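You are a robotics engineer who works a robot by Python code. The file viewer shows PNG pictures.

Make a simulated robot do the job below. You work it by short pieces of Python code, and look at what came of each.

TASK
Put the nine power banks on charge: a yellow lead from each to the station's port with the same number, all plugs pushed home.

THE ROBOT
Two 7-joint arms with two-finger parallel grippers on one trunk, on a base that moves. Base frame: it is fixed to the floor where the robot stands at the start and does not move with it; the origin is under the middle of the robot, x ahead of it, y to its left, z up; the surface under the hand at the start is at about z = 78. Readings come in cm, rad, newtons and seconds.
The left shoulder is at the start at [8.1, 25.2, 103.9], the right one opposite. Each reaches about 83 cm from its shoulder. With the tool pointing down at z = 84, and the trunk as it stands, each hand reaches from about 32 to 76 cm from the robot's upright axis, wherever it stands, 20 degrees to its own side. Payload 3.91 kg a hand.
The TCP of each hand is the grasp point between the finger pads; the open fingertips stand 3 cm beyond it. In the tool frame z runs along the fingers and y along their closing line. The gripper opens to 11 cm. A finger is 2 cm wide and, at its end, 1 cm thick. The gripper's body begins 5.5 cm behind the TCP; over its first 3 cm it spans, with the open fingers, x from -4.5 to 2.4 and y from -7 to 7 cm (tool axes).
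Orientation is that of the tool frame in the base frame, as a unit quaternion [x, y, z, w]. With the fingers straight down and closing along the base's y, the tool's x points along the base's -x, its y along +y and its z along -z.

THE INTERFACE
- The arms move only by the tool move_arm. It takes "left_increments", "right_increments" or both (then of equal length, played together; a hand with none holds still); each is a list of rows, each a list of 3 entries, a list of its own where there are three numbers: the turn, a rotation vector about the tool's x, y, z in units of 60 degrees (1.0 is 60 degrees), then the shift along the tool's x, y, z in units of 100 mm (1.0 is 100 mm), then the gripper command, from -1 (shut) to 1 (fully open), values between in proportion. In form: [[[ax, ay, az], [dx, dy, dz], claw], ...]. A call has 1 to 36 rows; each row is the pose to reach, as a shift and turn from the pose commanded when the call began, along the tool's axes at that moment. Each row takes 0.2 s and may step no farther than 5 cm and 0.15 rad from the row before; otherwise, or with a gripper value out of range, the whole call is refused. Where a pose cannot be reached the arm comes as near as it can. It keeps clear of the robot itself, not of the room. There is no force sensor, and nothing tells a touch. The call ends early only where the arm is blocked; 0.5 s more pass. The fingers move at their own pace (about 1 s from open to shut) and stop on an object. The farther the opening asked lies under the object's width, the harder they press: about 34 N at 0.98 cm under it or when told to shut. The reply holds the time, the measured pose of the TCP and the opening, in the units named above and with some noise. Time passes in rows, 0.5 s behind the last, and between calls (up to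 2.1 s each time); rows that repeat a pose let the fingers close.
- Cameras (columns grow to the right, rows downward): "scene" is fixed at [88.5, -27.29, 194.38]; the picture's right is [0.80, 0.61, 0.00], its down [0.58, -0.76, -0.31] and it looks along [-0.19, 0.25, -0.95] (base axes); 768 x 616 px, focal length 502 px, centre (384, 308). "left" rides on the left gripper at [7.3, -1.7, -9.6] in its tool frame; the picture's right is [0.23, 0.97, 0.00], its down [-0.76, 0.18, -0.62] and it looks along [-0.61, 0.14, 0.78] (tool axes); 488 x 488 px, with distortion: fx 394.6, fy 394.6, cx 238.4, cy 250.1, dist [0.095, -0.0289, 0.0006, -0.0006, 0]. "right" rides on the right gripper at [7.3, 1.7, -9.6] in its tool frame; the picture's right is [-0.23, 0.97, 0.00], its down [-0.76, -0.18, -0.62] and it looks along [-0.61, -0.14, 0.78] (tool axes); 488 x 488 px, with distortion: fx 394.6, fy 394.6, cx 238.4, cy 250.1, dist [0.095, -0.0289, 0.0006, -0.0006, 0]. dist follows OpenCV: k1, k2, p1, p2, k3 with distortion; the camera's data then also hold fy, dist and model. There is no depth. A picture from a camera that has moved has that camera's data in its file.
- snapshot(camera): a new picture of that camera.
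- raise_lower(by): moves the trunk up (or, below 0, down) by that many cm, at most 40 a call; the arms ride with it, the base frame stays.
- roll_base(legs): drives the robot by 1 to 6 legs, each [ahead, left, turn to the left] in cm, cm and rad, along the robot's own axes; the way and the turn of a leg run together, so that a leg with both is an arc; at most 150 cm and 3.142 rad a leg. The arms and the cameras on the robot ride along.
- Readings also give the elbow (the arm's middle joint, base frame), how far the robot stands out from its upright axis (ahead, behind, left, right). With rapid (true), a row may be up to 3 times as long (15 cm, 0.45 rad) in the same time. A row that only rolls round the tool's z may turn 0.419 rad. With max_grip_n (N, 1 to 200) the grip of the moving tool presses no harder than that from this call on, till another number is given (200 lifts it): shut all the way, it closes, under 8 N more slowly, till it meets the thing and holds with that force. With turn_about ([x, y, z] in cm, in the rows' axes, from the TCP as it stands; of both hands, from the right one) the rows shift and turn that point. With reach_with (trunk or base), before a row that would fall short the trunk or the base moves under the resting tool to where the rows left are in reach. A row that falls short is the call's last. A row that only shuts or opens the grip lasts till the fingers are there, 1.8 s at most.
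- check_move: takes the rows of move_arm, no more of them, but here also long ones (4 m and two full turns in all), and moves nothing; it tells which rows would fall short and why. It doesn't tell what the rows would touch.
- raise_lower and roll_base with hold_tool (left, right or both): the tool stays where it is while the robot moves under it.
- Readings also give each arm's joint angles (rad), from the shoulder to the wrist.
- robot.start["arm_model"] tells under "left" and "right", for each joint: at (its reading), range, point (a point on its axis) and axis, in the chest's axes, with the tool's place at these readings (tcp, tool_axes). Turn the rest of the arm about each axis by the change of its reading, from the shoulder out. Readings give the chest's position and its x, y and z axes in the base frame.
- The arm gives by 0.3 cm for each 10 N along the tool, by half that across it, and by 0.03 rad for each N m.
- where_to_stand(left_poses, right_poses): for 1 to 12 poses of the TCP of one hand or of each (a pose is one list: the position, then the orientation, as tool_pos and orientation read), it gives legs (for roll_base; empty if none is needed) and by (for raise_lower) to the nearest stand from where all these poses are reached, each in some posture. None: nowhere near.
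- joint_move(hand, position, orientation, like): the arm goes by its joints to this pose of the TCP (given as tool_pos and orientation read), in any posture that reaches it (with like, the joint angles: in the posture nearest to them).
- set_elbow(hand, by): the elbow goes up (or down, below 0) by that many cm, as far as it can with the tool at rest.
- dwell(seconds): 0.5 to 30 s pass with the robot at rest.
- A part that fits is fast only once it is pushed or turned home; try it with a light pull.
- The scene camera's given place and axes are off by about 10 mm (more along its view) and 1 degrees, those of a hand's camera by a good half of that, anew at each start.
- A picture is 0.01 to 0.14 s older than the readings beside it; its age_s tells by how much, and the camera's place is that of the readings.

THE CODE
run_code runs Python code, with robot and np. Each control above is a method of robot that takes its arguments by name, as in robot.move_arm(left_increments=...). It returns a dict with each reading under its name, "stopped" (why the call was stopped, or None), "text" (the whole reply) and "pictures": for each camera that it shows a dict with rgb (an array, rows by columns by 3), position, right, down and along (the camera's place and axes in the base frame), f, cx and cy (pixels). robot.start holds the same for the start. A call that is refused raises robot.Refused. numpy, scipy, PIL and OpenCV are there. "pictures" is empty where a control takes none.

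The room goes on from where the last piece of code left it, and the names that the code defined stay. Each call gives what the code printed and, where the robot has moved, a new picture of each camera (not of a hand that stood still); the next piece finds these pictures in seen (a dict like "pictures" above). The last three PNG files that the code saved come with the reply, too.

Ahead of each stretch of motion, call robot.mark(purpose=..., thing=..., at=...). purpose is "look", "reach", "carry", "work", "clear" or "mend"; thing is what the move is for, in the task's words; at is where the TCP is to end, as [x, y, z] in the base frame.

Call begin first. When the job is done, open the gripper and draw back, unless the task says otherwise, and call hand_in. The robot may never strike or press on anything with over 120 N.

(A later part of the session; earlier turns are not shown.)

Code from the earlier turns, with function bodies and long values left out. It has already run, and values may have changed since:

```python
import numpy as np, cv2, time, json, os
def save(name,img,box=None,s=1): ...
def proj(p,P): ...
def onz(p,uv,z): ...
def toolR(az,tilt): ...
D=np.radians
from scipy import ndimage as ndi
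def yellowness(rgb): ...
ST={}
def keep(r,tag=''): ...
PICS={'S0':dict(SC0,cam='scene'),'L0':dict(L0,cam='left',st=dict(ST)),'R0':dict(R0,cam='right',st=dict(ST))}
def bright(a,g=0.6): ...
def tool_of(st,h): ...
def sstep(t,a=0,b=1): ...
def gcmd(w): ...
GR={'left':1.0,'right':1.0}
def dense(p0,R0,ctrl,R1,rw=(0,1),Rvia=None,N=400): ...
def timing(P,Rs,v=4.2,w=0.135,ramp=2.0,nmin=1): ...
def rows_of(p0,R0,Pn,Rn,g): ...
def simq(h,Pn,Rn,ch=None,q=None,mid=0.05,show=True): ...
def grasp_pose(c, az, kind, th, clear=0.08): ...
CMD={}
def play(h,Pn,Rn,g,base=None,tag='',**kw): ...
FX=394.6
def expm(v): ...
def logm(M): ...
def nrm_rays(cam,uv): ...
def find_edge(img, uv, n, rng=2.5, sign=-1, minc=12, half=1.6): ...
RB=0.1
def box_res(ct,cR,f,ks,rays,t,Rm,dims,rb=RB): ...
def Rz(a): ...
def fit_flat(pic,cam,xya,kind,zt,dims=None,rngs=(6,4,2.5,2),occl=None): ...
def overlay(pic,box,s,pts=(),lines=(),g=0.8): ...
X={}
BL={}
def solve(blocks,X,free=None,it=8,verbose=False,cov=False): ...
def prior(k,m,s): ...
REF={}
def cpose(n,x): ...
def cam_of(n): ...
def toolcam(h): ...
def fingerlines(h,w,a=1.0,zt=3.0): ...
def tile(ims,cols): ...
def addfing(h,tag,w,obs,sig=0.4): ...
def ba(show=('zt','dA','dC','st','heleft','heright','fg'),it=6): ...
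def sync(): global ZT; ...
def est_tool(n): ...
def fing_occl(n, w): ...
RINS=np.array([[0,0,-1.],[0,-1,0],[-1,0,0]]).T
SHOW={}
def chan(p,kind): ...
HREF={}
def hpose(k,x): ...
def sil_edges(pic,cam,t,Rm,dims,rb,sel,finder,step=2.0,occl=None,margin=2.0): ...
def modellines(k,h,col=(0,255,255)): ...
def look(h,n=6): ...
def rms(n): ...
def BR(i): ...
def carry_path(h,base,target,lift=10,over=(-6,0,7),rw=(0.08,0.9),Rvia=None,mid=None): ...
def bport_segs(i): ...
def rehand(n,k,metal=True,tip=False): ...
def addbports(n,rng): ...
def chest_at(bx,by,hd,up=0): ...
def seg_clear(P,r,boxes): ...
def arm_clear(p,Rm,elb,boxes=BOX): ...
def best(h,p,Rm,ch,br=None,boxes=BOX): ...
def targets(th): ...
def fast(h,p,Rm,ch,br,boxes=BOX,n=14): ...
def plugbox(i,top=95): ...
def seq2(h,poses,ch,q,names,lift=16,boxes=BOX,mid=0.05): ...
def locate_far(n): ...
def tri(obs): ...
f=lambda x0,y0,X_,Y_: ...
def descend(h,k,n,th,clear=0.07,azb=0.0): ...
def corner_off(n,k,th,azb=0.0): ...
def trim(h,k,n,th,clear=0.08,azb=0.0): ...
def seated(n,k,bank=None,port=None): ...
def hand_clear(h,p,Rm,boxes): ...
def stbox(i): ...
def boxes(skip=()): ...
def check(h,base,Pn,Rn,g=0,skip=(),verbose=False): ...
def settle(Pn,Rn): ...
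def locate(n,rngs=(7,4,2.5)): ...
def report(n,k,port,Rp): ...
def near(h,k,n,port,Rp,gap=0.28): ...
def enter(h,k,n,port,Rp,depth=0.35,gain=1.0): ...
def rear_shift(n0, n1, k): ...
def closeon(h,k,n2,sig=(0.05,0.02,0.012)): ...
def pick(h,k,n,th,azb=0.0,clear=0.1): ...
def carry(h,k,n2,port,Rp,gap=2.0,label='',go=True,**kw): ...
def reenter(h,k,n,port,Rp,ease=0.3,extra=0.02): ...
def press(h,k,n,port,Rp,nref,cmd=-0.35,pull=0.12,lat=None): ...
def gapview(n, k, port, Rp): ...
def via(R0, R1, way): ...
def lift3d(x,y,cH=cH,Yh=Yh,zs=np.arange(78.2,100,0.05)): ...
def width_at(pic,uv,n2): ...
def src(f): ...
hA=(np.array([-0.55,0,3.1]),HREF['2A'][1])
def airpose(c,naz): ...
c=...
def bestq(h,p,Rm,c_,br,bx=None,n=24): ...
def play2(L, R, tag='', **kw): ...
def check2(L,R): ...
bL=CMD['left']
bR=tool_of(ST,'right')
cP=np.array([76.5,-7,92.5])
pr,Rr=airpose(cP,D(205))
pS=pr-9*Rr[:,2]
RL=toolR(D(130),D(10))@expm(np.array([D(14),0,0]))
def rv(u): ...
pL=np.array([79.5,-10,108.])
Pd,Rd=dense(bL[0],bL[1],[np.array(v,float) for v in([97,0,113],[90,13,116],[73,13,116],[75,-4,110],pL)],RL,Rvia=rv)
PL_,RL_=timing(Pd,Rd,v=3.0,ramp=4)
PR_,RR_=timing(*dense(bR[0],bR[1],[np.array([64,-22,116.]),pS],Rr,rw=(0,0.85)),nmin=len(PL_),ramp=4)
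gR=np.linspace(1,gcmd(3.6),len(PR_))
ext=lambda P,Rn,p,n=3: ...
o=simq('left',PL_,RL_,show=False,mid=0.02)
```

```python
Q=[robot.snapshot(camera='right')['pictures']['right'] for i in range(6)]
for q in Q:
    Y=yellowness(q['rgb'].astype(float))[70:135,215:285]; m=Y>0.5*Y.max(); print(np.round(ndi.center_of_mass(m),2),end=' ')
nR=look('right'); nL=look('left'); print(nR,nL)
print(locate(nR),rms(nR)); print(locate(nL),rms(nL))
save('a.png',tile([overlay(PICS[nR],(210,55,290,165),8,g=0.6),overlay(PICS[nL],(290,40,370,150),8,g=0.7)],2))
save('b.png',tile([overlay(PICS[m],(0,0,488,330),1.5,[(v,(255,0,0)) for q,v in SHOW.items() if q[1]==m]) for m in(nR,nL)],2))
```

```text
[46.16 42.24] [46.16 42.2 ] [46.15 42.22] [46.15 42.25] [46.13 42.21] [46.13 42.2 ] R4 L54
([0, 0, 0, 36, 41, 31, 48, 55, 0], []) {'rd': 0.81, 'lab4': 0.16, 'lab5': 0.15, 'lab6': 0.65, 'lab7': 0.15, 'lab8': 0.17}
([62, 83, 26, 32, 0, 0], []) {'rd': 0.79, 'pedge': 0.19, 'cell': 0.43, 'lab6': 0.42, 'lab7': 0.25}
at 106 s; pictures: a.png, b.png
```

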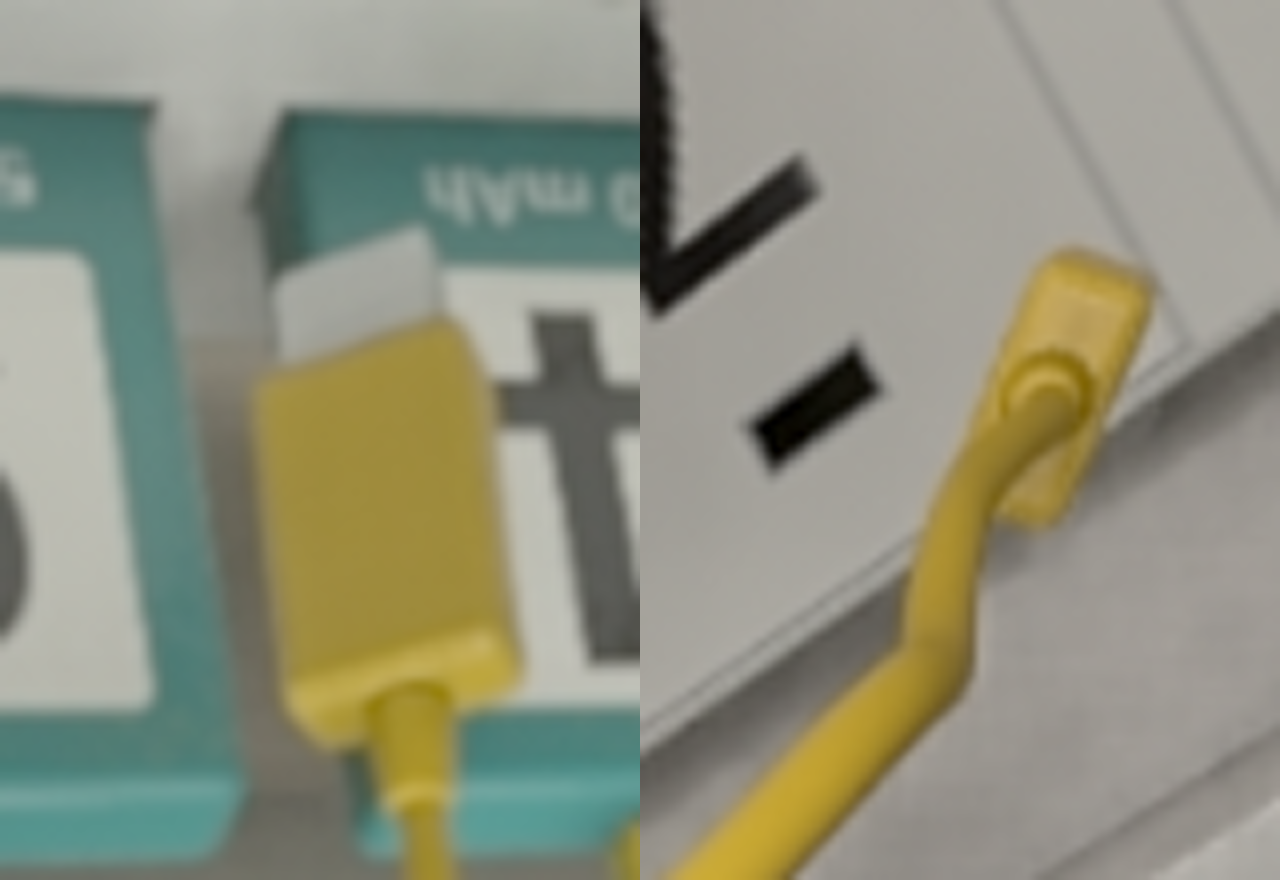

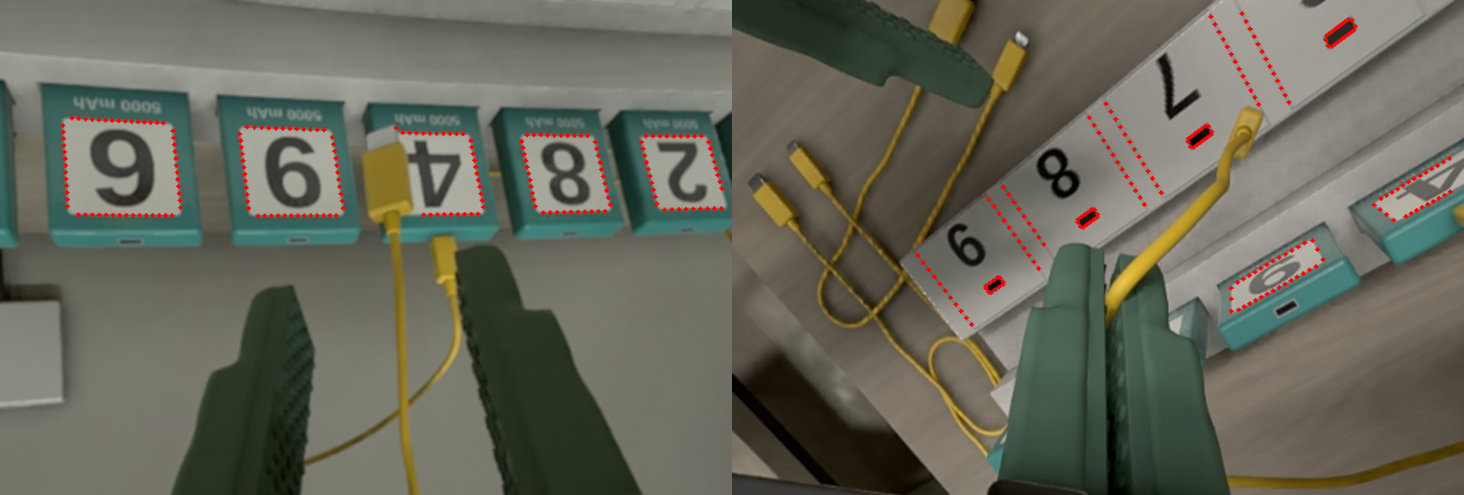

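```python
WREF={}
def wpose(k,x): t,Rm=WREF[k]; return t+Rm@x[:3],Rm@expm(x[3:6])
def addfree(n,k,rng=3,occl=None,metal=True):
    pic=PICS[n]; h=pic['cam']; cam=cam_of(n); kind=k[1]; dm=X['d'+kind]; t,Rm=wpose(k,X['w'+k])
    E=sil_edges(pic,cam,t,Rm,dm,RB,lambda ax,sg,q:not(ax==1 and sg[0]<0 and abs(q[1])<0.42),lambda uv,n2:find_edge(chan(pic,'y'),uv,n2,rng,minc=14,half=1.8),occl=occl,step=1.5)
    re=nrm_rays(h,E[:,1:3]); ke=E[:,0].astype(int)
    def fn(xc,xk,dm,eb):
        ct,cR=cpose(n,xc); t,Rm=wpose(k,xk); return (box_res(ct,cR,FX,ke,re,t,Rm,dm)-eb[0])/0.8
    BL['free',n]=(['c'+n,'w'+k,'d'+kind,'eb'+h],fn,1.0); SHOW['free',n]=E[:,1:3]; return len(E)
def freelines(n,k):
    t,Rm=wpose(k,X['w'+k]); dm=X['d'+k[1]]; mm=X['m'+k[1]]; c=cam_of(n); a=dm[0]/2
    q=lambda x0,x1,w,z:proj(c,t+np.array([[x0,-w,z],[x1,-w,z],[x1,w,z],[x0,w,z],[x0,-w,z]])@Rm.T)
    return [(q(-a,a,dm[1]/2,dm[2]/2),(0,255,255)),(q(-a,a,dm[1]/2,-dm[2]/2),(0,120,255)),(q(a,a+mm[0],mm[1]/2,mm[2]/2),(0,255,255))]
Pr,e=tri([('R4',(210+410/8,55+692/8)),('L54',(290+(1050-640)/8,40+390/8))]); print(Pr,e)
a_,b_=onz(cam_of('L54'),[(290+(1100-640)/8,40+265/8),(290+(1020-640)/8,40+520/8)],Pr[2]); wd=a_-b_; print('width az',np.degrees(np.arctan2(wd[1],wd[0])),np.linalg.norm(wd))
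naz=np.arctan2(wd[1],wd[0])+np.pi/2
WREF['9A']=(Pr-[0,0,1.37],Rz(naz-np.pi)@RINS); X['w9A']=np.zeros(6); prior('w9A',np.zeros(6),[1,1,1,.3,.3,.3])
for rng in(5,3,2,2):
    print([addfree(m,'9A',rng) for m in('R4','L54')],end=' ')
    fr={'w9A'}; solve([q for q in BL.values() if fr&set(q[0])],X,free=fr)
t,Rm=wpose('9A',X['w9A']); print(t,Rm,'naz',np.degrees(np.arctan2(Rm[1,2],Rm[0,2])),rms('R4'),rms('L54'))
save('a.png',tile([overlay(PICS['R4'],(210,55,290,165),8,[(SHOW['free','R4'],(255,0,0))],freelines('R4','9A'),g=0.6),overlay(PICS['L54'],(290,40,370,150),8,[(SHOW['free','L54'],(255,0,0))],freelines('L54','9A'),g=0.7)],2))
save('b.png',bright(PICS['R4']['rgb'],0.6)[:200][::-1,::-1],None,2.5)
```

```text
[77.95  -5.928 93.027] [array([-0.2,  0.1]), array([ 0.2, -0.2])]
width az 133.41747752806026 1.6854819881265821
[79, 34] [79, 36] [79, 35] [79, 35] [77.942 -5.941 91.786] [[-0.032  0.582 -0.813]
 [ 0.023 -0.813 -0.582]
 [-0.999 -0.037  0.012]] naz -144.38573972079973 {'rd': 0.81, 'lab4': 0.16, 'lab5': 0.15, 'lab6': 0.65, 'lab7': 0.15, 'lab8': 0.17, 'free': 0.42} {'rd': 0.79, 'pedge': 0.19, 'cell': 0.43, 'lab6': 0.42, 'lab7': 0.25, 'free': 0.58}
at 106 s; pictures: a.png, b.png
```

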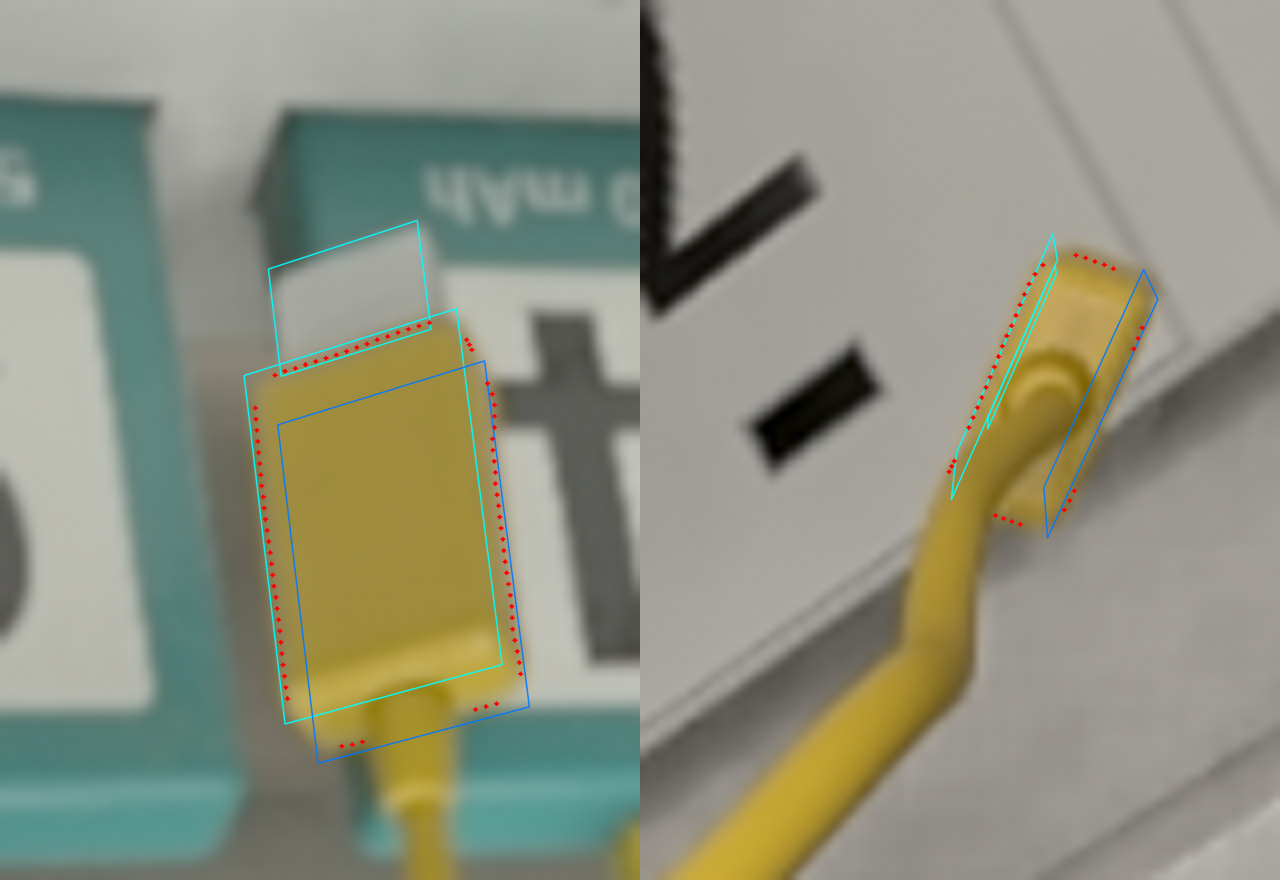

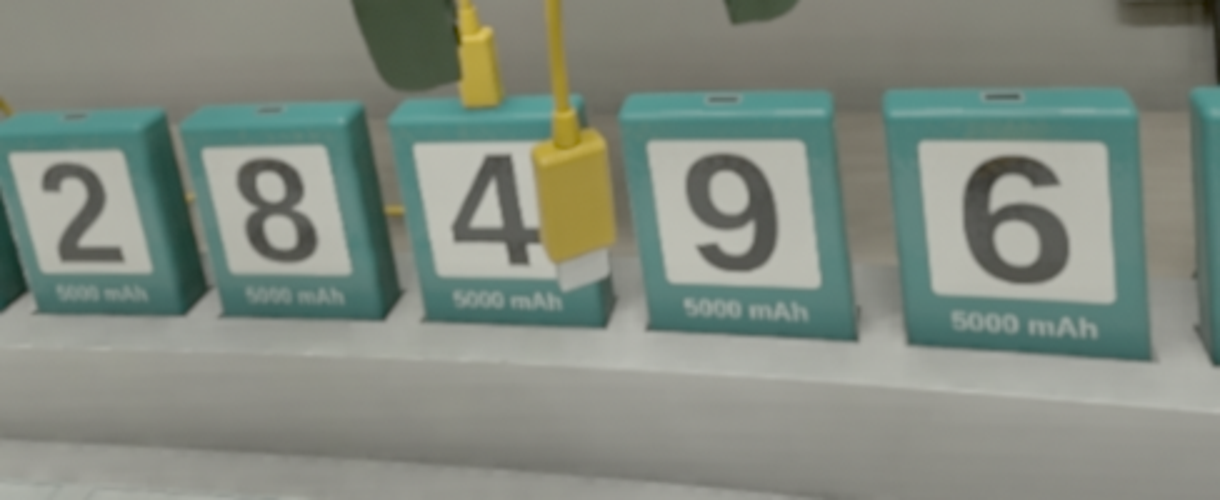

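```python
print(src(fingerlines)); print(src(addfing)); print([k for k in BL if k[0]=='fing'])
def fingmodel(h,w):
    c=toolcam(h); L=[]
    for s in(-1,1):
        L.append((proj(c,np.array([[0.965,s*w/2,-1],[0.965,s*w/2,2.96],[-0.965,s*w/2,2.96],[-0.965,s*w/2,-1]])),(0,255,255)))
    return L
save('a.png',tile([overlay(PICS['R4'],(130,130,390,390),3,[],fingmodel('right',3.56),g=0.5),overlay(PICS['L39'],(110,130,370,390),3,[],fingmodel('left',2.56),g=0.5)],2))
```

```text
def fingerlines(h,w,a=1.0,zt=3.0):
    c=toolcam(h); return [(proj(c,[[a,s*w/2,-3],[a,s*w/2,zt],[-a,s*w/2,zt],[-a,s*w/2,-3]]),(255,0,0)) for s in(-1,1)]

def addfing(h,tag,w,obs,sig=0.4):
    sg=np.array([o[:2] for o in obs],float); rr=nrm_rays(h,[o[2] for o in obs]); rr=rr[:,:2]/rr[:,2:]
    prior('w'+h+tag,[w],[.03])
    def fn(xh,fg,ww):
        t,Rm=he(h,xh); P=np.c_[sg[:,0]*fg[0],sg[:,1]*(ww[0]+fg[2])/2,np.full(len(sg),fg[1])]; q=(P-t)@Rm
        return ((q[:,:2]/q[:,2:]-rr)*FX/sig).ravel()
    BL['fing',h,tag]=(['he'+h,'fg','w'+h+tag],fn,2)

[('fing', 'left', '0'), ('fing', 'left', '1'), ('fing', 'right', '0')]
at 106 s; pictures: a.png
```

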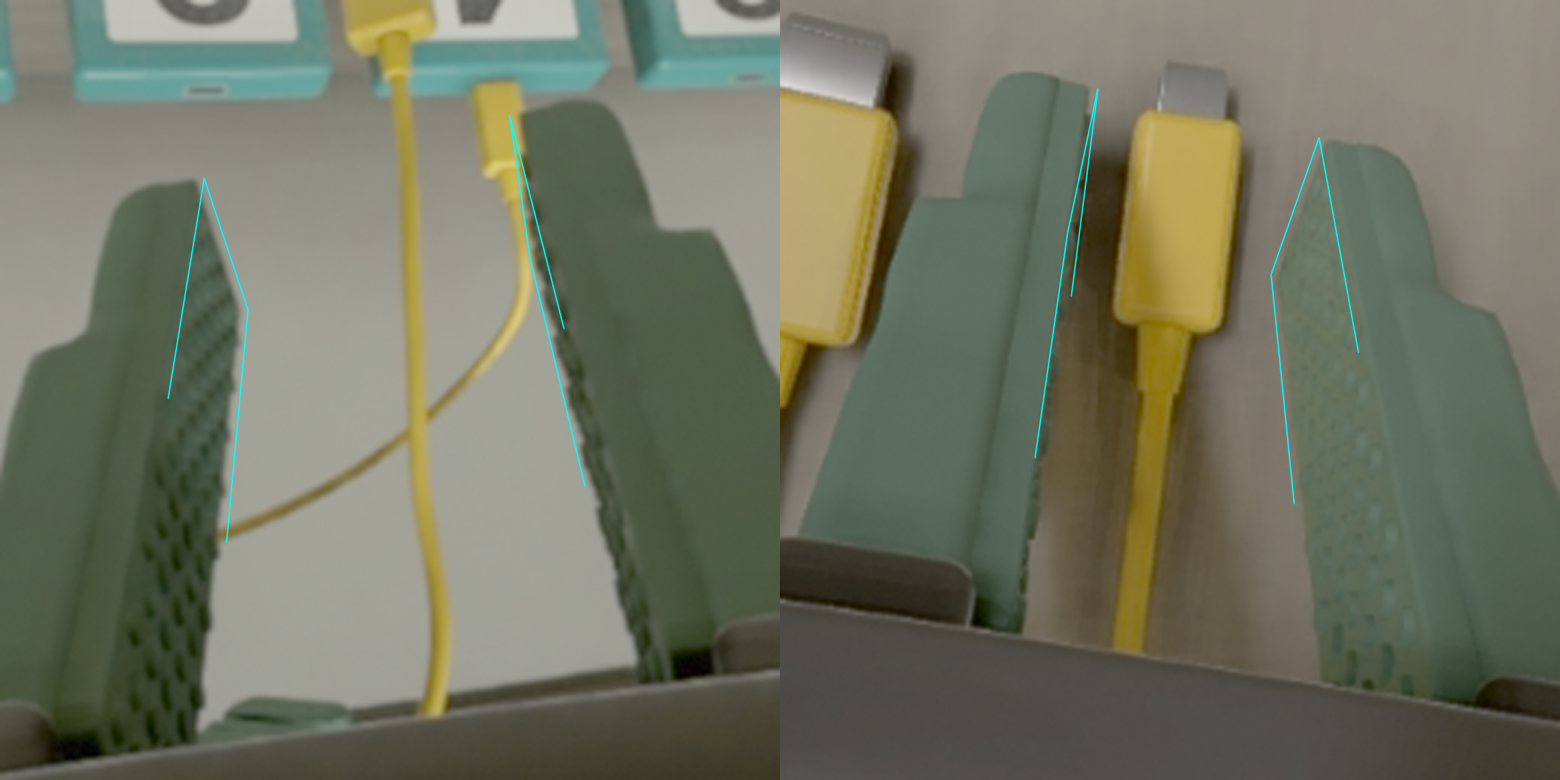

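```python
ba(show=('heright','st'),it=3)
t,Rm=wpose('9A',X['w9A']); Rm=Rz(D(1.5))@Rm
tR=Rm@hA[1].T; tp=t-tR@hA[0]-0.12*Rm[:,2]
b=est_tool('R4'); Pn,Rn=settle(*timing(*dense(b[0],b[1],[tp-4*tR[:,2],tp],tR,rw=(0,0.6)),v=2.6))
print(tp,Pn.round(1))
if check('right',b,Pn,Rn,gcmd(3.6)):
    robot.mark(purpose='reach',thing="large plug of power bank 4's lead",at=[float(v) for v in tp])
    play('right',Pn,Rn,gcmd(3.6),base=b,tag='air9A')
    nR=look('right'); nL=look('left'); print(nR,nL,locate(nR))
    for m in('R4','L54'): BL.pop(('free',m))
    for rng in(6,3,2,2):
        print(addfree(nR,'9A',rng,fing_occl(nR,3.56)),addfree(nL,'9A',min(rng,2.5)),end=' | '); X['c'+nL]=X['cL54']+np.r_[REF['L54'][0]-REF[nL][0],logm(REF[nL][1].T@REF['L54'][1])]
        fr={'w9A'}; solve([q for q in BL.values() if fr&set(q[0])],X,free=fr)
    t,Rm=wpose('9A',X['w9A']); b=est_tool(nR); print('world',t,'in hand',(t-b[0])@b[1],logm(hA[1].T@b[1].T@Rm),rms(nR),rms(nL))
    save('a.png',tile([overlay(PICS[nR],(185,115,275,265),6,[(SHOW['free',nR],(255,0,0))],freelines(nR,'9A'),g=0.6),overlay(PICS[nL],(270,10,380,160),6,[(SHOW['free',nL],(255,0,0))],freelines(nL,'9A'),g=0.7)],2))
```

```text
heright [ 0.089 -0.537  0.423  0.     0.004 -0.005] [0.026 0.022 0.038 0.001 0.001 0.001]
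st [77.102  7.818 81.454  0.02   7.999] [0.022 0.014 0.021 0.    0.003]
[76.201 -7.381 93.801] [[ 69.5 -10.3 101.2]
 [ 70.7  -9.9 100.1]
 [ 72.2  -9.4  98.6]
 [ 73.7  -8.9  97.1]
 [ 75.   -8.2  95.5]
 [ 75.9  -7.6  94.2]
 [ 76.2  -7.4  93.8]
 [ 76.2  -7.4  93.8]]
rows 8 sim err 0.00 margins [0.78 0.57 0.81 0.31 0.68 0.76 0.87] end q [ 2.03  0.17 -1.75  1.89 -2.18  0.92 -2.14] elbow [ 59. -45. 114.]
 clear arm 19.2 (row 6) hand 10.1 (row 6) tips [14, 13, 11, 9, 7, 6, 5, 5]
  every row is in reach
air9A rows 8 t 107.8 pos [76.26 -7.17 93.74] err [ 0.06  0.21 -0.06] rot [ 0.006  0.003 -0.003] w 3.56 q [2.033, 0.161, -1.752, 1.888, -2.178, 0.918, -2.126] chest [34.5, -7.27, 115.2]
R5 L55 ([18, 24, 0, 5, 40, 24, 34, 62, 0], [0])
123 6 | 120 38 | 120 35 | 120 35 | world [78.179 -5.724 91.775] in hand [-0.644 -0.115  3.098] [-0.037  0.003  0.012] {'rd': 0.83, 'pedge': 0.54, 'cell': 0.45, 'lab3': 0.13, 'lab4': 0.11, 'lab5': 0.11, 'lab6': 0.14, 'lab7': 0.18, 'free': 0.38} {'rd': 0.68, 'free': 0.8}
at 108 s; pictures: scene, right, a.png
```

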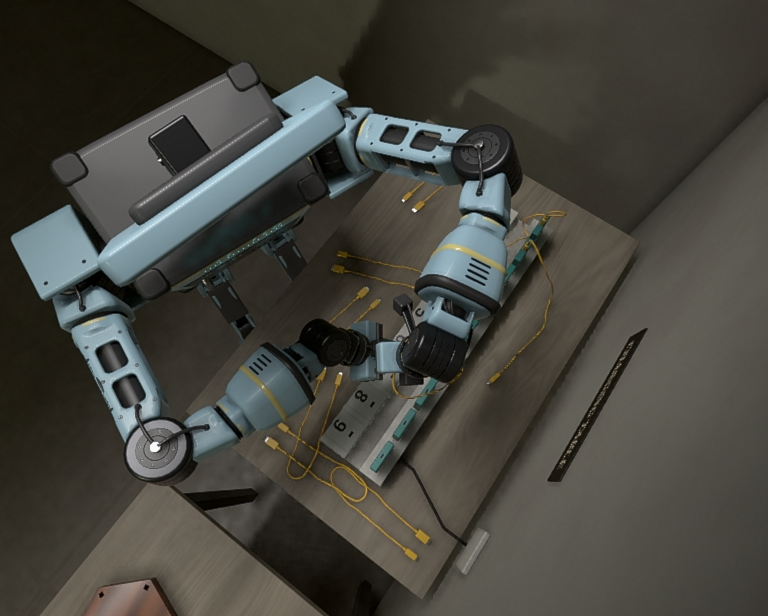

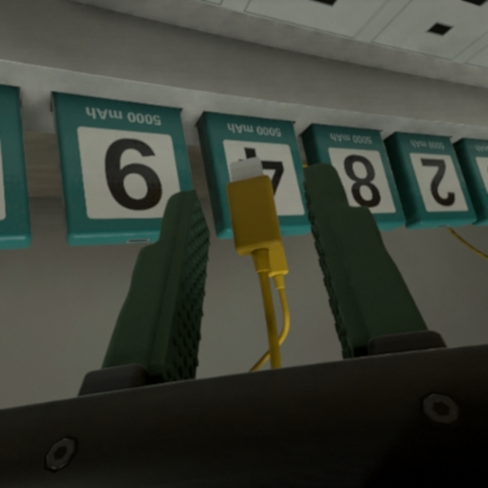

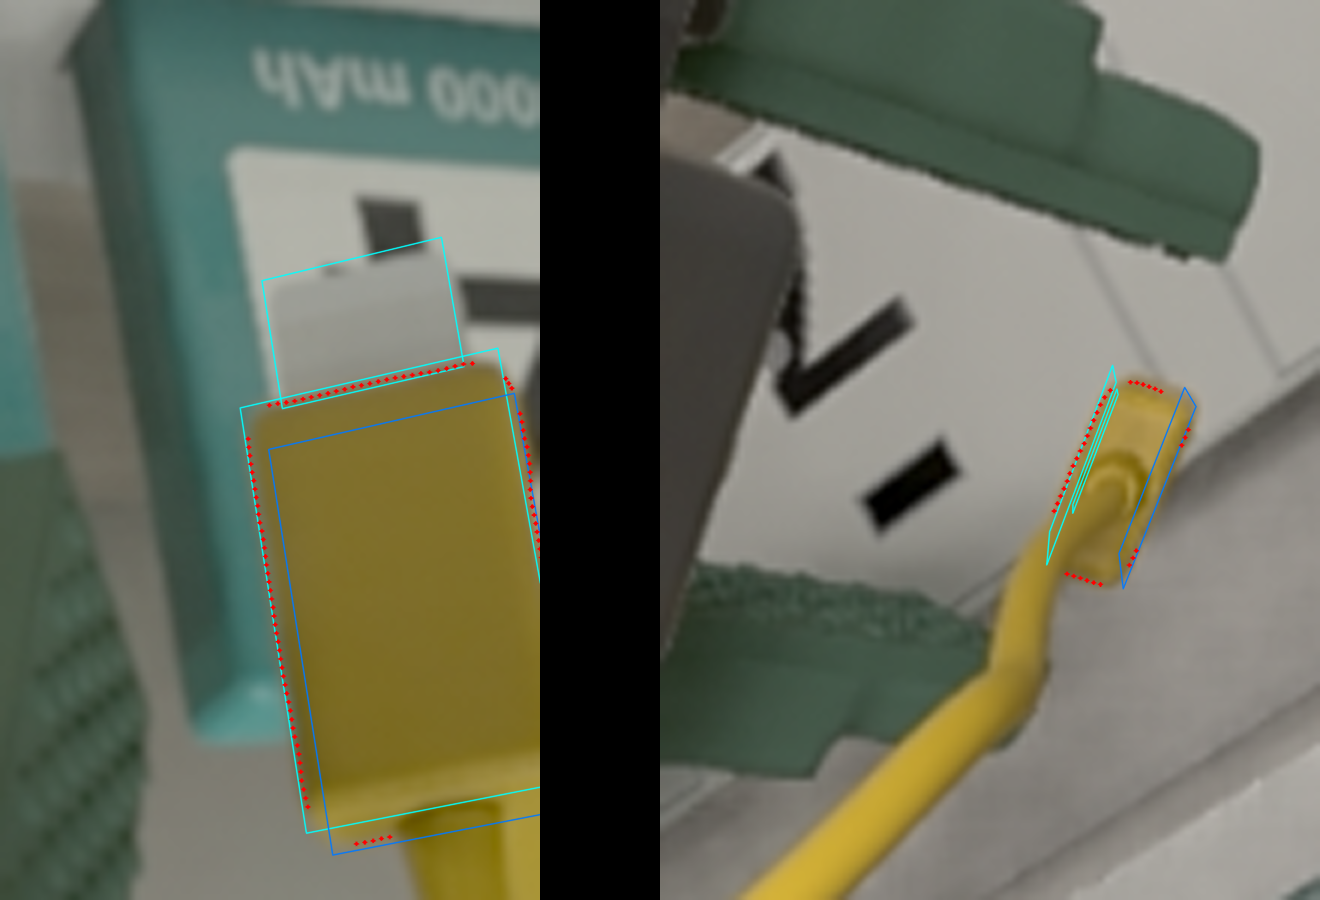

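```python
t,Rm=wpose('9A',X['w9A']); d=-0.25*Rm[:,2]+est_tool('R5')[1][:,1]*-0.1
p0,R0=CMD['right']
play('right',np.array([p0+d,p0+d,p0+d]),np.array([R0]*3),[gcmd(3.0),gcmd(2.6),-1],base=(p0,R0),tag='take9A')
nR=look('right'); nL=look('left'); print(nR,nL,locate(nR))
for m in('R5','L55'): BL.pop(('free',m))
X['c'+nL]=X['cL54']+np.r_[REF['L54'][0]-REF[nL][0],logm(REF[nL][1].T@REF['L54'][1])]
for rng in(6,3,2,2):
    print(addfree(nR,'9A',rng,fing_occl(nR,1.6)),end=' | ')
    fr={'w9A'}; solve([q for q in BL.values() if fr&set(q[0])],X,free=fr)
t,Rm=wpose('9A',X['w9A']); b=est_tool(nR); print('world',t,'in hand',(t-b[0])@b[1],logm(hA[1].T@b[1].T@Rm),rms(nR),rms(nL))
save('a.png',tile([overlay(PICS[nR],(205,130,305,280),6,[(SHOW['free',nR],(255,0,0))],freelines(nR,'9A'),g=0.6),overlay(PICS[nL],(270,10,380,160),6,[],freelines(nL,'9A'),g=0.7)],2))
```

```text
take9A rows 3 t 108.8 pos [76.42 -7.22 93.65] err [-0.03  0.08 -0.15] rot [ 0.006  0.003 -0.003] w 1.58 q [2.033, 0.161, -1.752, 1.883, -2.176, 0.916, -2.131] chest [34.5, -7.27, 115.2]
R6 L56 ([18, 23, 0, 4, 40, 42, 25, 74, 0], [7])
35 | 32 | 32 | 32 | world [78.25  -5.753 91.736] in hand [-0.568 -0.054  3.049] [-0.096  0.044 -0.029] {'rd': 0.86, 'pedge': 0.56, 'cell': 0.54, 'lab3': 0.29, 'lab4': 0.1, 'lab5': 0.13, 'lab6': 0.14, 'lab7': 0.18, 'bpe7': 0.38, 'free': 0.12} {'rd': 0.63}
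at 109 s; pictures: scene, right, a.png
```

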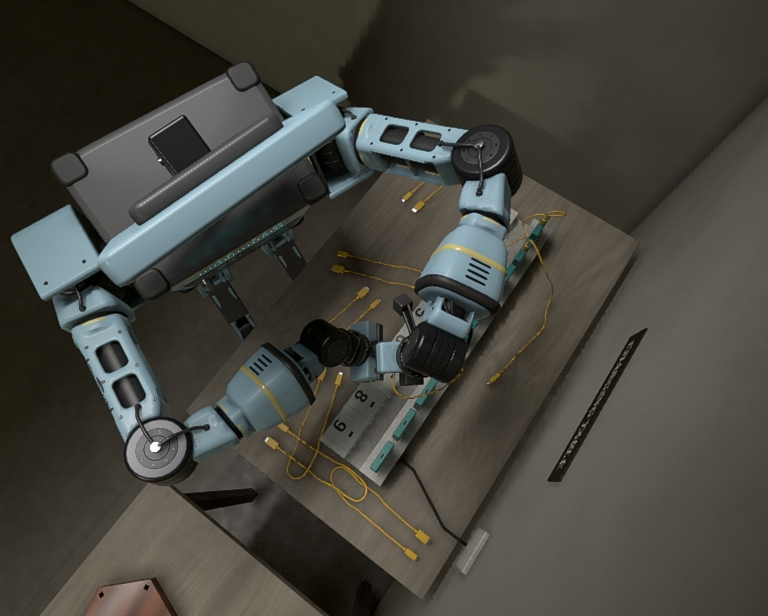

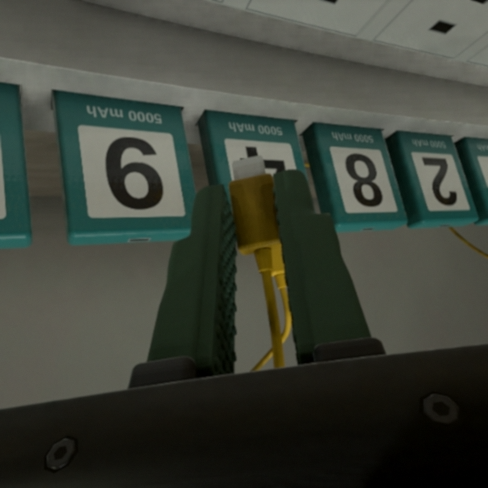

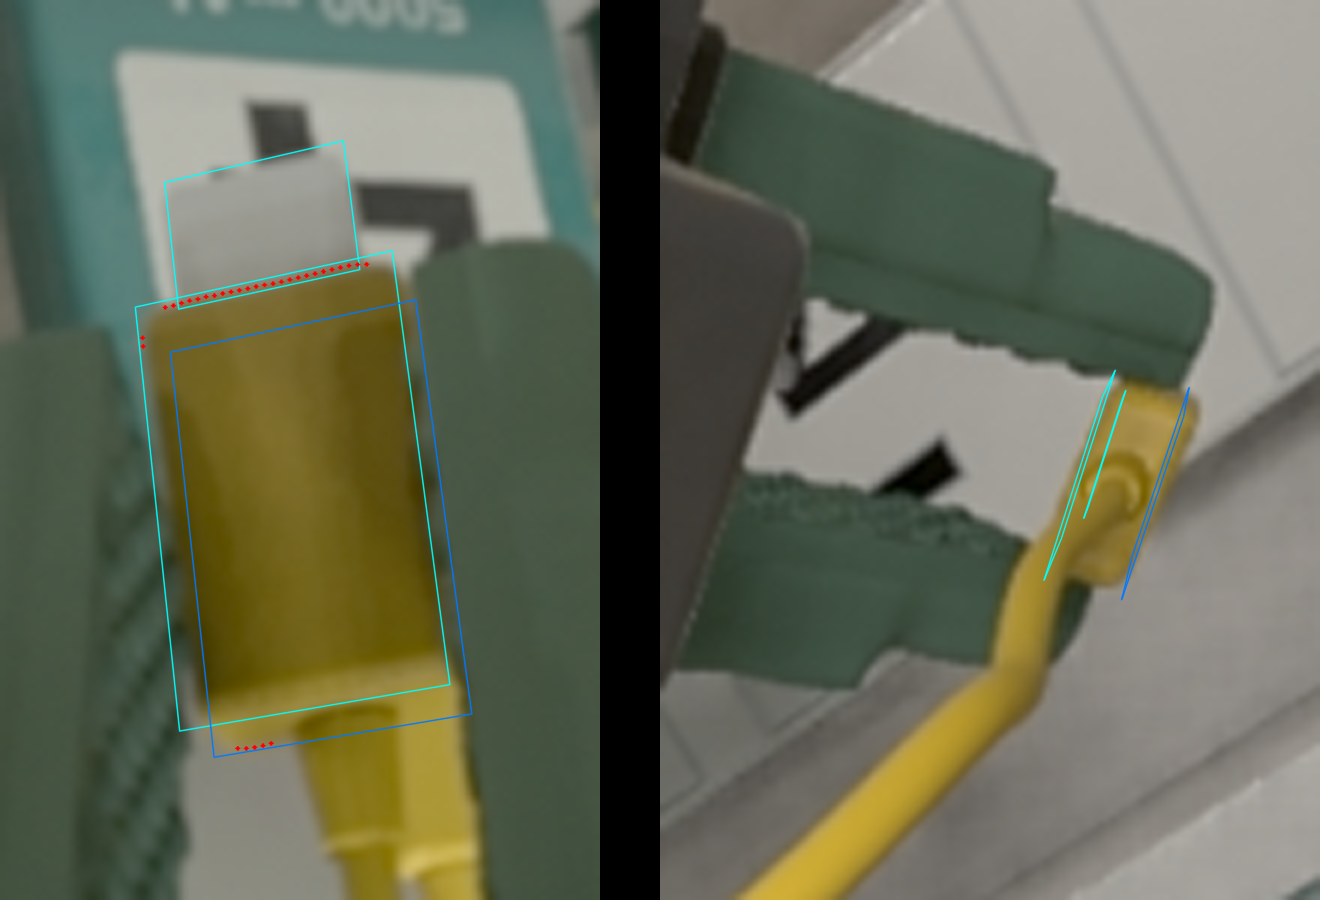

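```python
nR,nL='R6','L56'
# joint fit with the pitch and yaw held by the earlier two-camera fit
b=est_tool(nR); BL.pop(('free',nR)); BL.pop(('pr','w9A'))
WREF['9A']=(b[0]+b[1]@np.array([-0.6,0,3.05]),b[1]@hA[1]); X['w9A']=np.zeros(6); prior('w9A',np.zeros(6),[.3,.04,.3,.012,.012,.012])
for rng in(4,2,2):
    print(addfree(nR,'9A',rng,fing_occl(nR,1.6)),addfree(nL,'9A',min(rng,2.5)),end=' | '); solve([q for q in BL.values() if 'w9A' in q[0]],X,free={'w9A'})
t,Rm=wpose('9A',X['w9A']); print('in hand',(t-b[0])@b[1],logm(hA[1].T@b[1].T@Rm),rms(nR),rms(nL))
HREF['9A']=((t-b[0])@b[1],b[1].T@Rm); X['h9A']=np.zeros(6); prior('h9A',np.zeros(6),[.08,.04,.04,.012,.012,.012])
for key in[('free',nR),('free',nL),('pr','w9A')]: BL.pop(key)
for key in [q for q in BL if 'cL55' in BL[q][0] or 'cL56' in BL[q][0]]: del BL[key]
rehand(nR,'9A',metal=True,tip=False); print(X['h9A'],hpose('9A',X['h9A'])[0],rms(nR))
ns=look('scene',6)
dA=X['dA']; side=[dA[0],dA[2],dA[1]]
c=cam_of('S0'); c['rgb']=PICS[ns]['rgb']; o=fit_flat(PICS[ns],c,[96.7,5.7,D(-100)],'A',X['zt'][0],side,rngs=(4,2.5,2)); print(o[0],len(o[1]))
c=cam_of('L53'); o=fit_flat(PICS['L53'],c,[96.7,5.7,D(-100)],'A',X['zt'][0],side,rngs=(4,2.5,2)); print(o[0],len(o[1]))
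save('a.png',tile([overlay(PICS[nR],(205,130,305,280),6,[(SHOW['hand',nR],(255,0,0))],modellines('9A','right'),g=0.6),overlay(PICS[ns],(440,290,570,420),7)],2))
```

```text
36 38 | 30 38 | 30 38 | in hand [-0.566 -0.045  3.029] [0.004 0.005 0.011] {'rd': 0.86, 'pedge': 0.56, 'cell': 0.54, 'lab3': 0.29, 'lab4': 0.1, 'lab5': 0.13, 'lab6': 0.14, 'lab7': 0.18, 'bpe7': 0.38, 'free': 0.3} {'rd': 0.63, 'free': 0.89}
[ 0.003  0.003 -0.007 -0.003 -0.    -0.002] [-0.57  -0.048  3.036] {'rd': 0.86, 'pedge': 0.56, 'cell': 0.54, 'lab3': 0.29, 'lab4': 0.1, 'lab5': 0.13, 'lab6': 0.14, 'lab7': 0.18, 'bpe7': 0.38, 'hand': 0.79}
Traceback (most recent call last):
  File "code102", line 14, in <module>
    c=cam_of('S0'); c['rgb']=PICS[ns]['rgb']; o=fit_flat(PICS[ns],c,[96.7,5.7,D(-100)],'A',X['zt'][0],side,rngs=(4,2.5,2)); print(o[0],len(o[1]))
                                                                                                                                  ~^^^
TypeError: 'NoneType' object is not subscriptable
at 109 s; pictures: none, as the robot has not moved
```

```python
c=cam_of('L53'); o=fit_flat(PICS['L53'],c,[96.7,5.7,D(-100)],'A',X['zt'][0],side,rngs=(4,2.5,2)); print(o[0],np.degrees(o[0][2]),len(o[1]))
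cs=cam_of('S0'); uv=proj(cs,[[o[0][0],o[0][1],79.4]])
save('a.png',tile([overlay(PICS[nR],(205,130,305,280),6,[(SHOW['hand',nR],(255,0,0))],modellines('9A','right'),g=0.6),overlay(PICS[ns],(440,290,570,420),7,[(uv,(255,0,0))])],2))
s8=o[0].copy()
```

```text
[96.534  5.854 -1.805] -103.42944926677464 23
at 109 s; pictures: a.png
```

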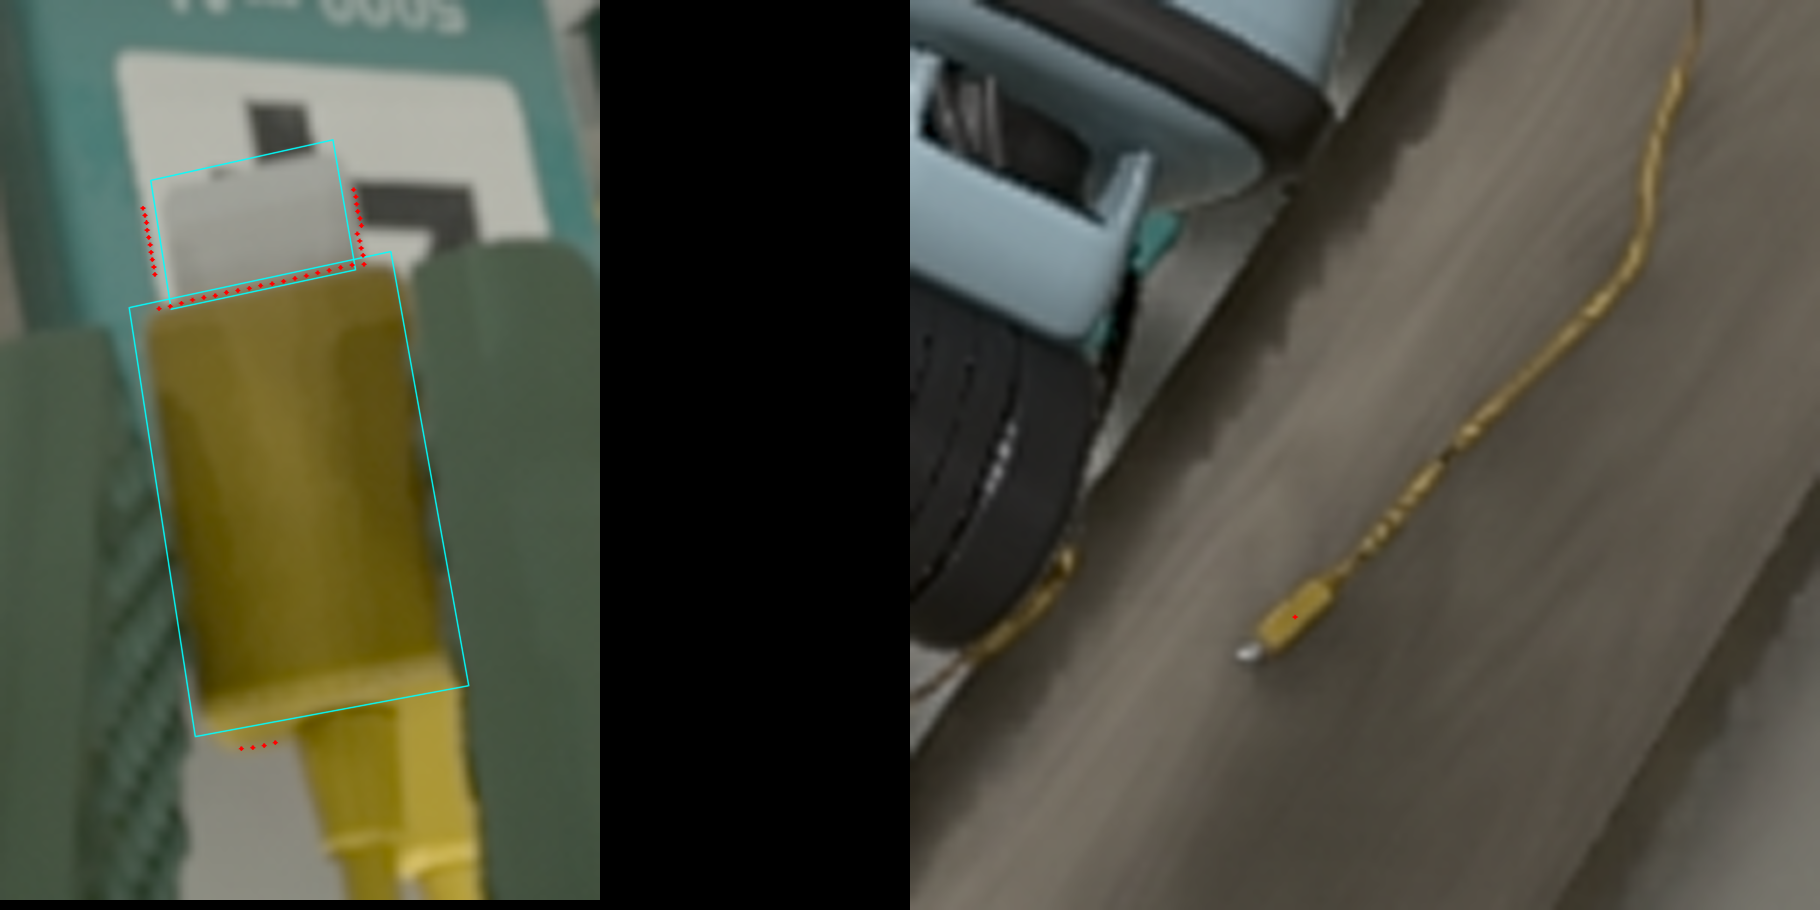

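```python
sync(); az=s8[2]; lat=np.array([-np.sin(az),np.cos(az),0]); print(lat)
pg,Rg=grasp_pose(s8[:2],az,'A',D(40),0); tgt=(pg+0.5*lat+[0,0,3.6],Rg)
b=CMD['left']; p0,R0=b
ctrl=[p0-6*R0[:,2],p0+[1,10,9],np.array([97,10,112.]),tgt[0]+[0,0,9],tgt[0]]
Pn,Rn=timing(*dense(p0,R0,ctrl,Rg,rw=(0.15,0.85)))
Pn=np.vstack([p0,Pn]); Rn=np.concatenate([R0[None],Rn]); Pn,Rn=settle(Pn,Rn); g=gcmd(3.0)
print(Pn.round(1)); ok=check('left',b,Pn,Rn,g)
o=simq('left',Pn,Rn,show=False,mid=0.02); print(np.array([np.r_[x[0],x[3][3]] for x in o]).round(2)[::2])
```

```text
[ 0.973 -0.232  0.   ]
[[ 79.5 -10.  108. ]
 [ 79.8  -9.9 109. ]
 [ 80.7  -8.2 111.4]
 [ 81.7  -6.3 112.5]
 [ 82.6  -4.7 112.9]
 [ 83.6  -3.3 112.9]
 [ 84.6  -1.9 112.7]
 [ 85.7  -0.7 112.3]
 [ 86.7   0.5 111.7]
 [ 87.8   1.6 111. ]
 [ 88.9   2.6 110. ]
 [ 90.    3.6 108.9]
 [ 91.1   4.4 107.6]
 [ 92.1   5.2 106.1]
 [ 93.2   5.9 104.4]
 [ 94.2   6.5 102.3]
 [ 95.2   6.9  99.9]
 [ 96.1   7.3  97. ]
 [ 96.9   7.4  93.1]
 [ 97.3   7.4  88.9]
 [ 97.4   7.3  85.8]
 [ 97.4   7.3  84.7]
 [ 97.4   7.3  84.7]]
rows 23 sim err 0.00 margins [0.45 0.88 0.68 0.96 0.46 0.3  1.32] end q [ 1.84  0.86 -1.74  1.06  2.37 -1.13  1.56] elbow [ 74.  31. 109.]
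 clear arm 4.0 (row 21) hand 4.0 (row 21) tips [14, 15, 16, 16, 16, 15, 15, 14, 14, 13, 12, 11, 10, 9, 8, 8, 8, 8, 8, 7, 4, 3, 3]
  every row is in reach
[[  2.49   0.48  -1.88   1.56   2.28  -1.55   0.45  74.62  19.52 127.27]
 [  2.51   0.51  -1.83   1.5    2.28  -1.65   0.42  74.22  20.66 127.85]
 [  2.51   0.6   -1.83   1.45   2.34  -1.7    0.57  73.91  23.57 127.22]
 [  2.49   0.67  -1.84   1.41   2.37  -1.71   0.74  73.74  25.9  126.01]
 [  2.46   0.74  -1.84   1.36   2.39  -1.7    0.9   73.56  27.87 124.55]
 [  2.41   0.8   -1.84   1.32   2.4   -1.65   1.06  73.37  29.55 122.93]
 [  2.35   0.85  -1.84   1.28   2.4   -1.59   1.22  73.15  30.96 121.17]
 [  2.28   0.89  -1.83   1.25   2.4   -1.49   1.39  72.93  32.11 119.25]
 [  2.19   0.93  -1.83   1.23   2.39  -1.37   1.54  72.76  32.92 117.05]
 [  2.05   0.93  -1.83   1.2    2.38  -1.19   1.68  72.83  33.03 114.01]
 [  1.88   0.87  -1.78   1.08   2.39  -1.13   1.57  73.55  31.18 110.18]
 [  1.84   0.86  -1.74   1.06   2.37  -1.13   1.56  73.52  30.96 109.3 ]]
at 109 s; pictures: scene
```

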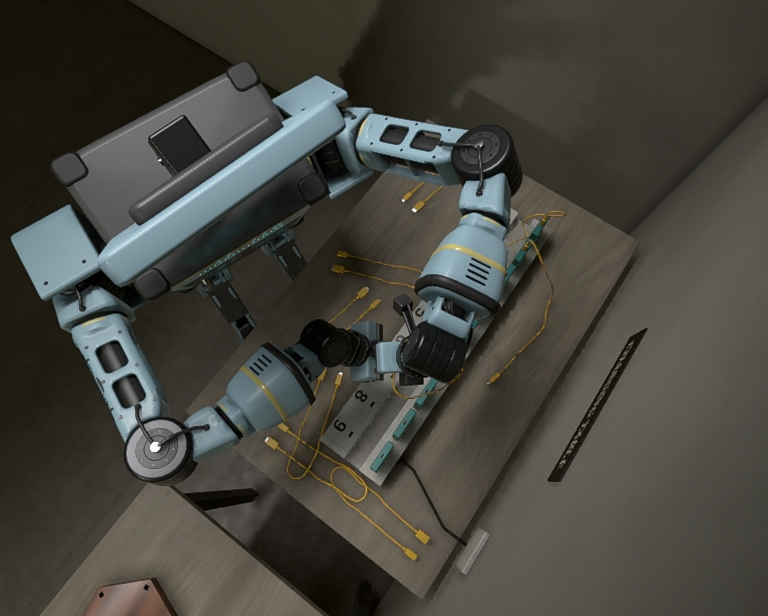

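```python
robot.mark(purpose='reach',thing="large plug of power bank 1's lead",at=[float(v) for v in pg+1.2*lat])
play('left',Pn,Rn,g,base=b,tag='pre8A'); print(ST['left_elbow'])
n=look('left'); ns=look('scene',4); print(n,ns)
c=cam_of(n); o=fit_flat(PICS[n],c,s8,'A',X['zt'][0],side,rngs=(8,5,2.5,2),occl=fing_occl(n,3.0)); print(o[0],np.degrees(o[0][2]),len(o[1]),np.sqrt((o[2]**2).mean()))
save('a.png',overlay(PICS[n],(140,20,340,260),4,[(o[1][:,1:3],(255,0,0))]))
```

```text
pre8A rows 23 t 114.2 pos [97.43  7.32 84.76] err [0.04 0.03 0.02] rot [-0.006  0.001 -0.004] w 2.97 q [1.906, 0.85, -1.868, 1.056, 2.463, -1.114, 1.513] chest [34.5, -7.27, 115.15]
[73.84, 30.62, 110.21]
L57 S19
[96.549  5.861 -1.834] -105.10218106421422 58 1.0907412860213437
at 114 s; pictures: scene, left, a.png
```

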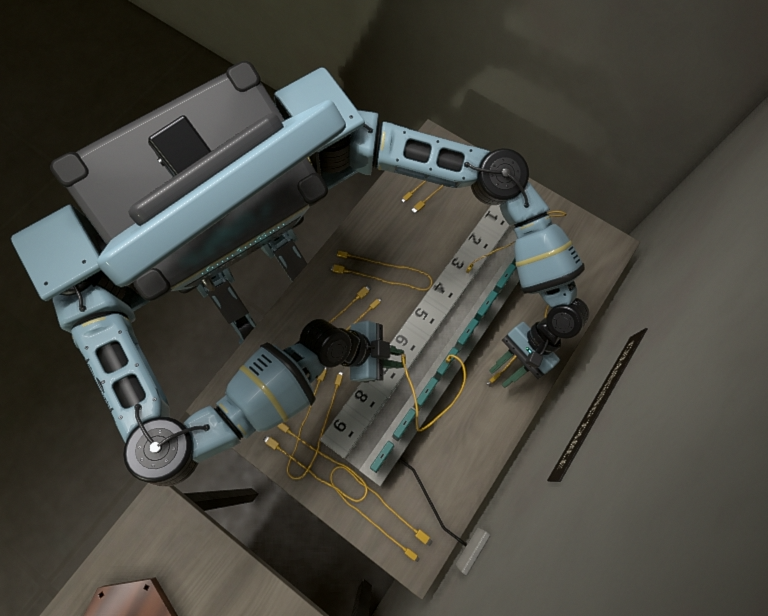

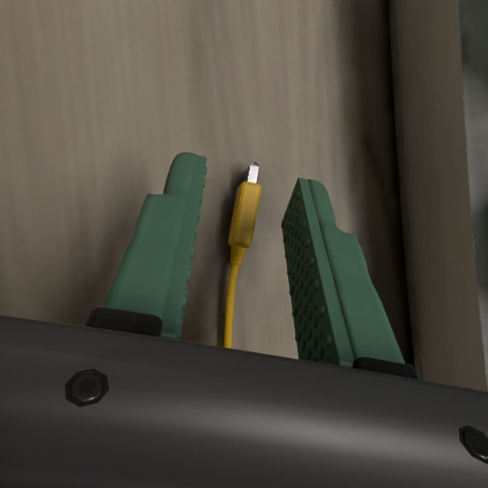

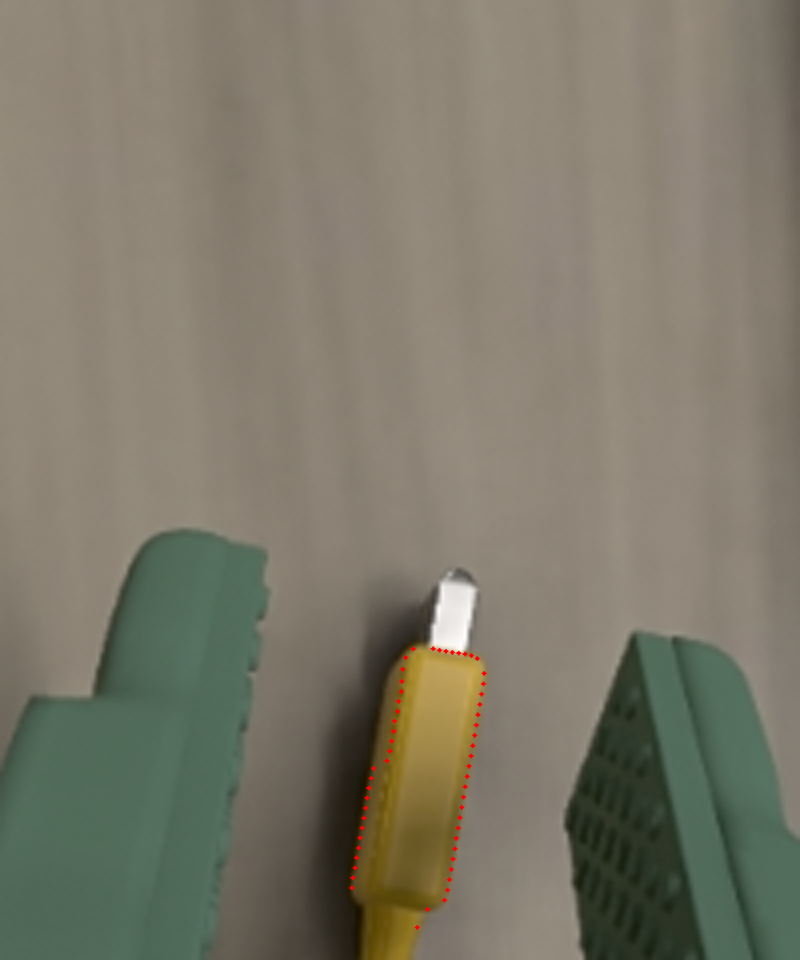

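```python
robot.mark(purpose='mend',thing="large plug of power bank 1's lead, tipped flat from its narrow side",at=[float(v) for v in pg+1.2*lat+[0,0,1.5]])
keep(robot.set_elbow(hand='left',by=4),'elbow'); print(ST['left_elbow'],ST['left_tool_pos'])
az=D(-104); lat=np.array([-np.sin(az),np.cos(az),0]); pg,Rg=grasp_pose([96.52,5.86],az,'A',D(40),0)
b=tool_of(ST,'left')
W=[(0.5,2.9),(0.5,1.8),(0.6,1.15),(0.95,1.05),(1.45,1.15),(1.9,1.3),(2.15,1.42),(1.9,1.55),(1.4,1.6),(1.2,1.6),(1.2,1.6)]
Pn=np.array([pg+a*lat+[0,0,z] for a,z in W]); Rn=np.array([Rg]*len(Pn))
play('left',Pn,Rn,gcmd(3.0),base=b,tag='tip8A')
n=look('left'); print(n); save('a.png',overlay(PICS[n],(140,60,340,300),4))
```

```text
[74.75, 28.75, 114.0] [97.44, 7.27, 84.77]
tip8A rows 11 t 118.1 pos [97.93  7.24 82.57] err [-0.14  0.12 -0.17] rot [-0.    -0.004  0.   ] w 2.97 q [1.888, 0.792, -1.943, 0.969, 2.546, -1.096, 1.431] chest [34.55, -7.22, 115.26]
L58
at 118 s; pictures: scene, left, a.png
```

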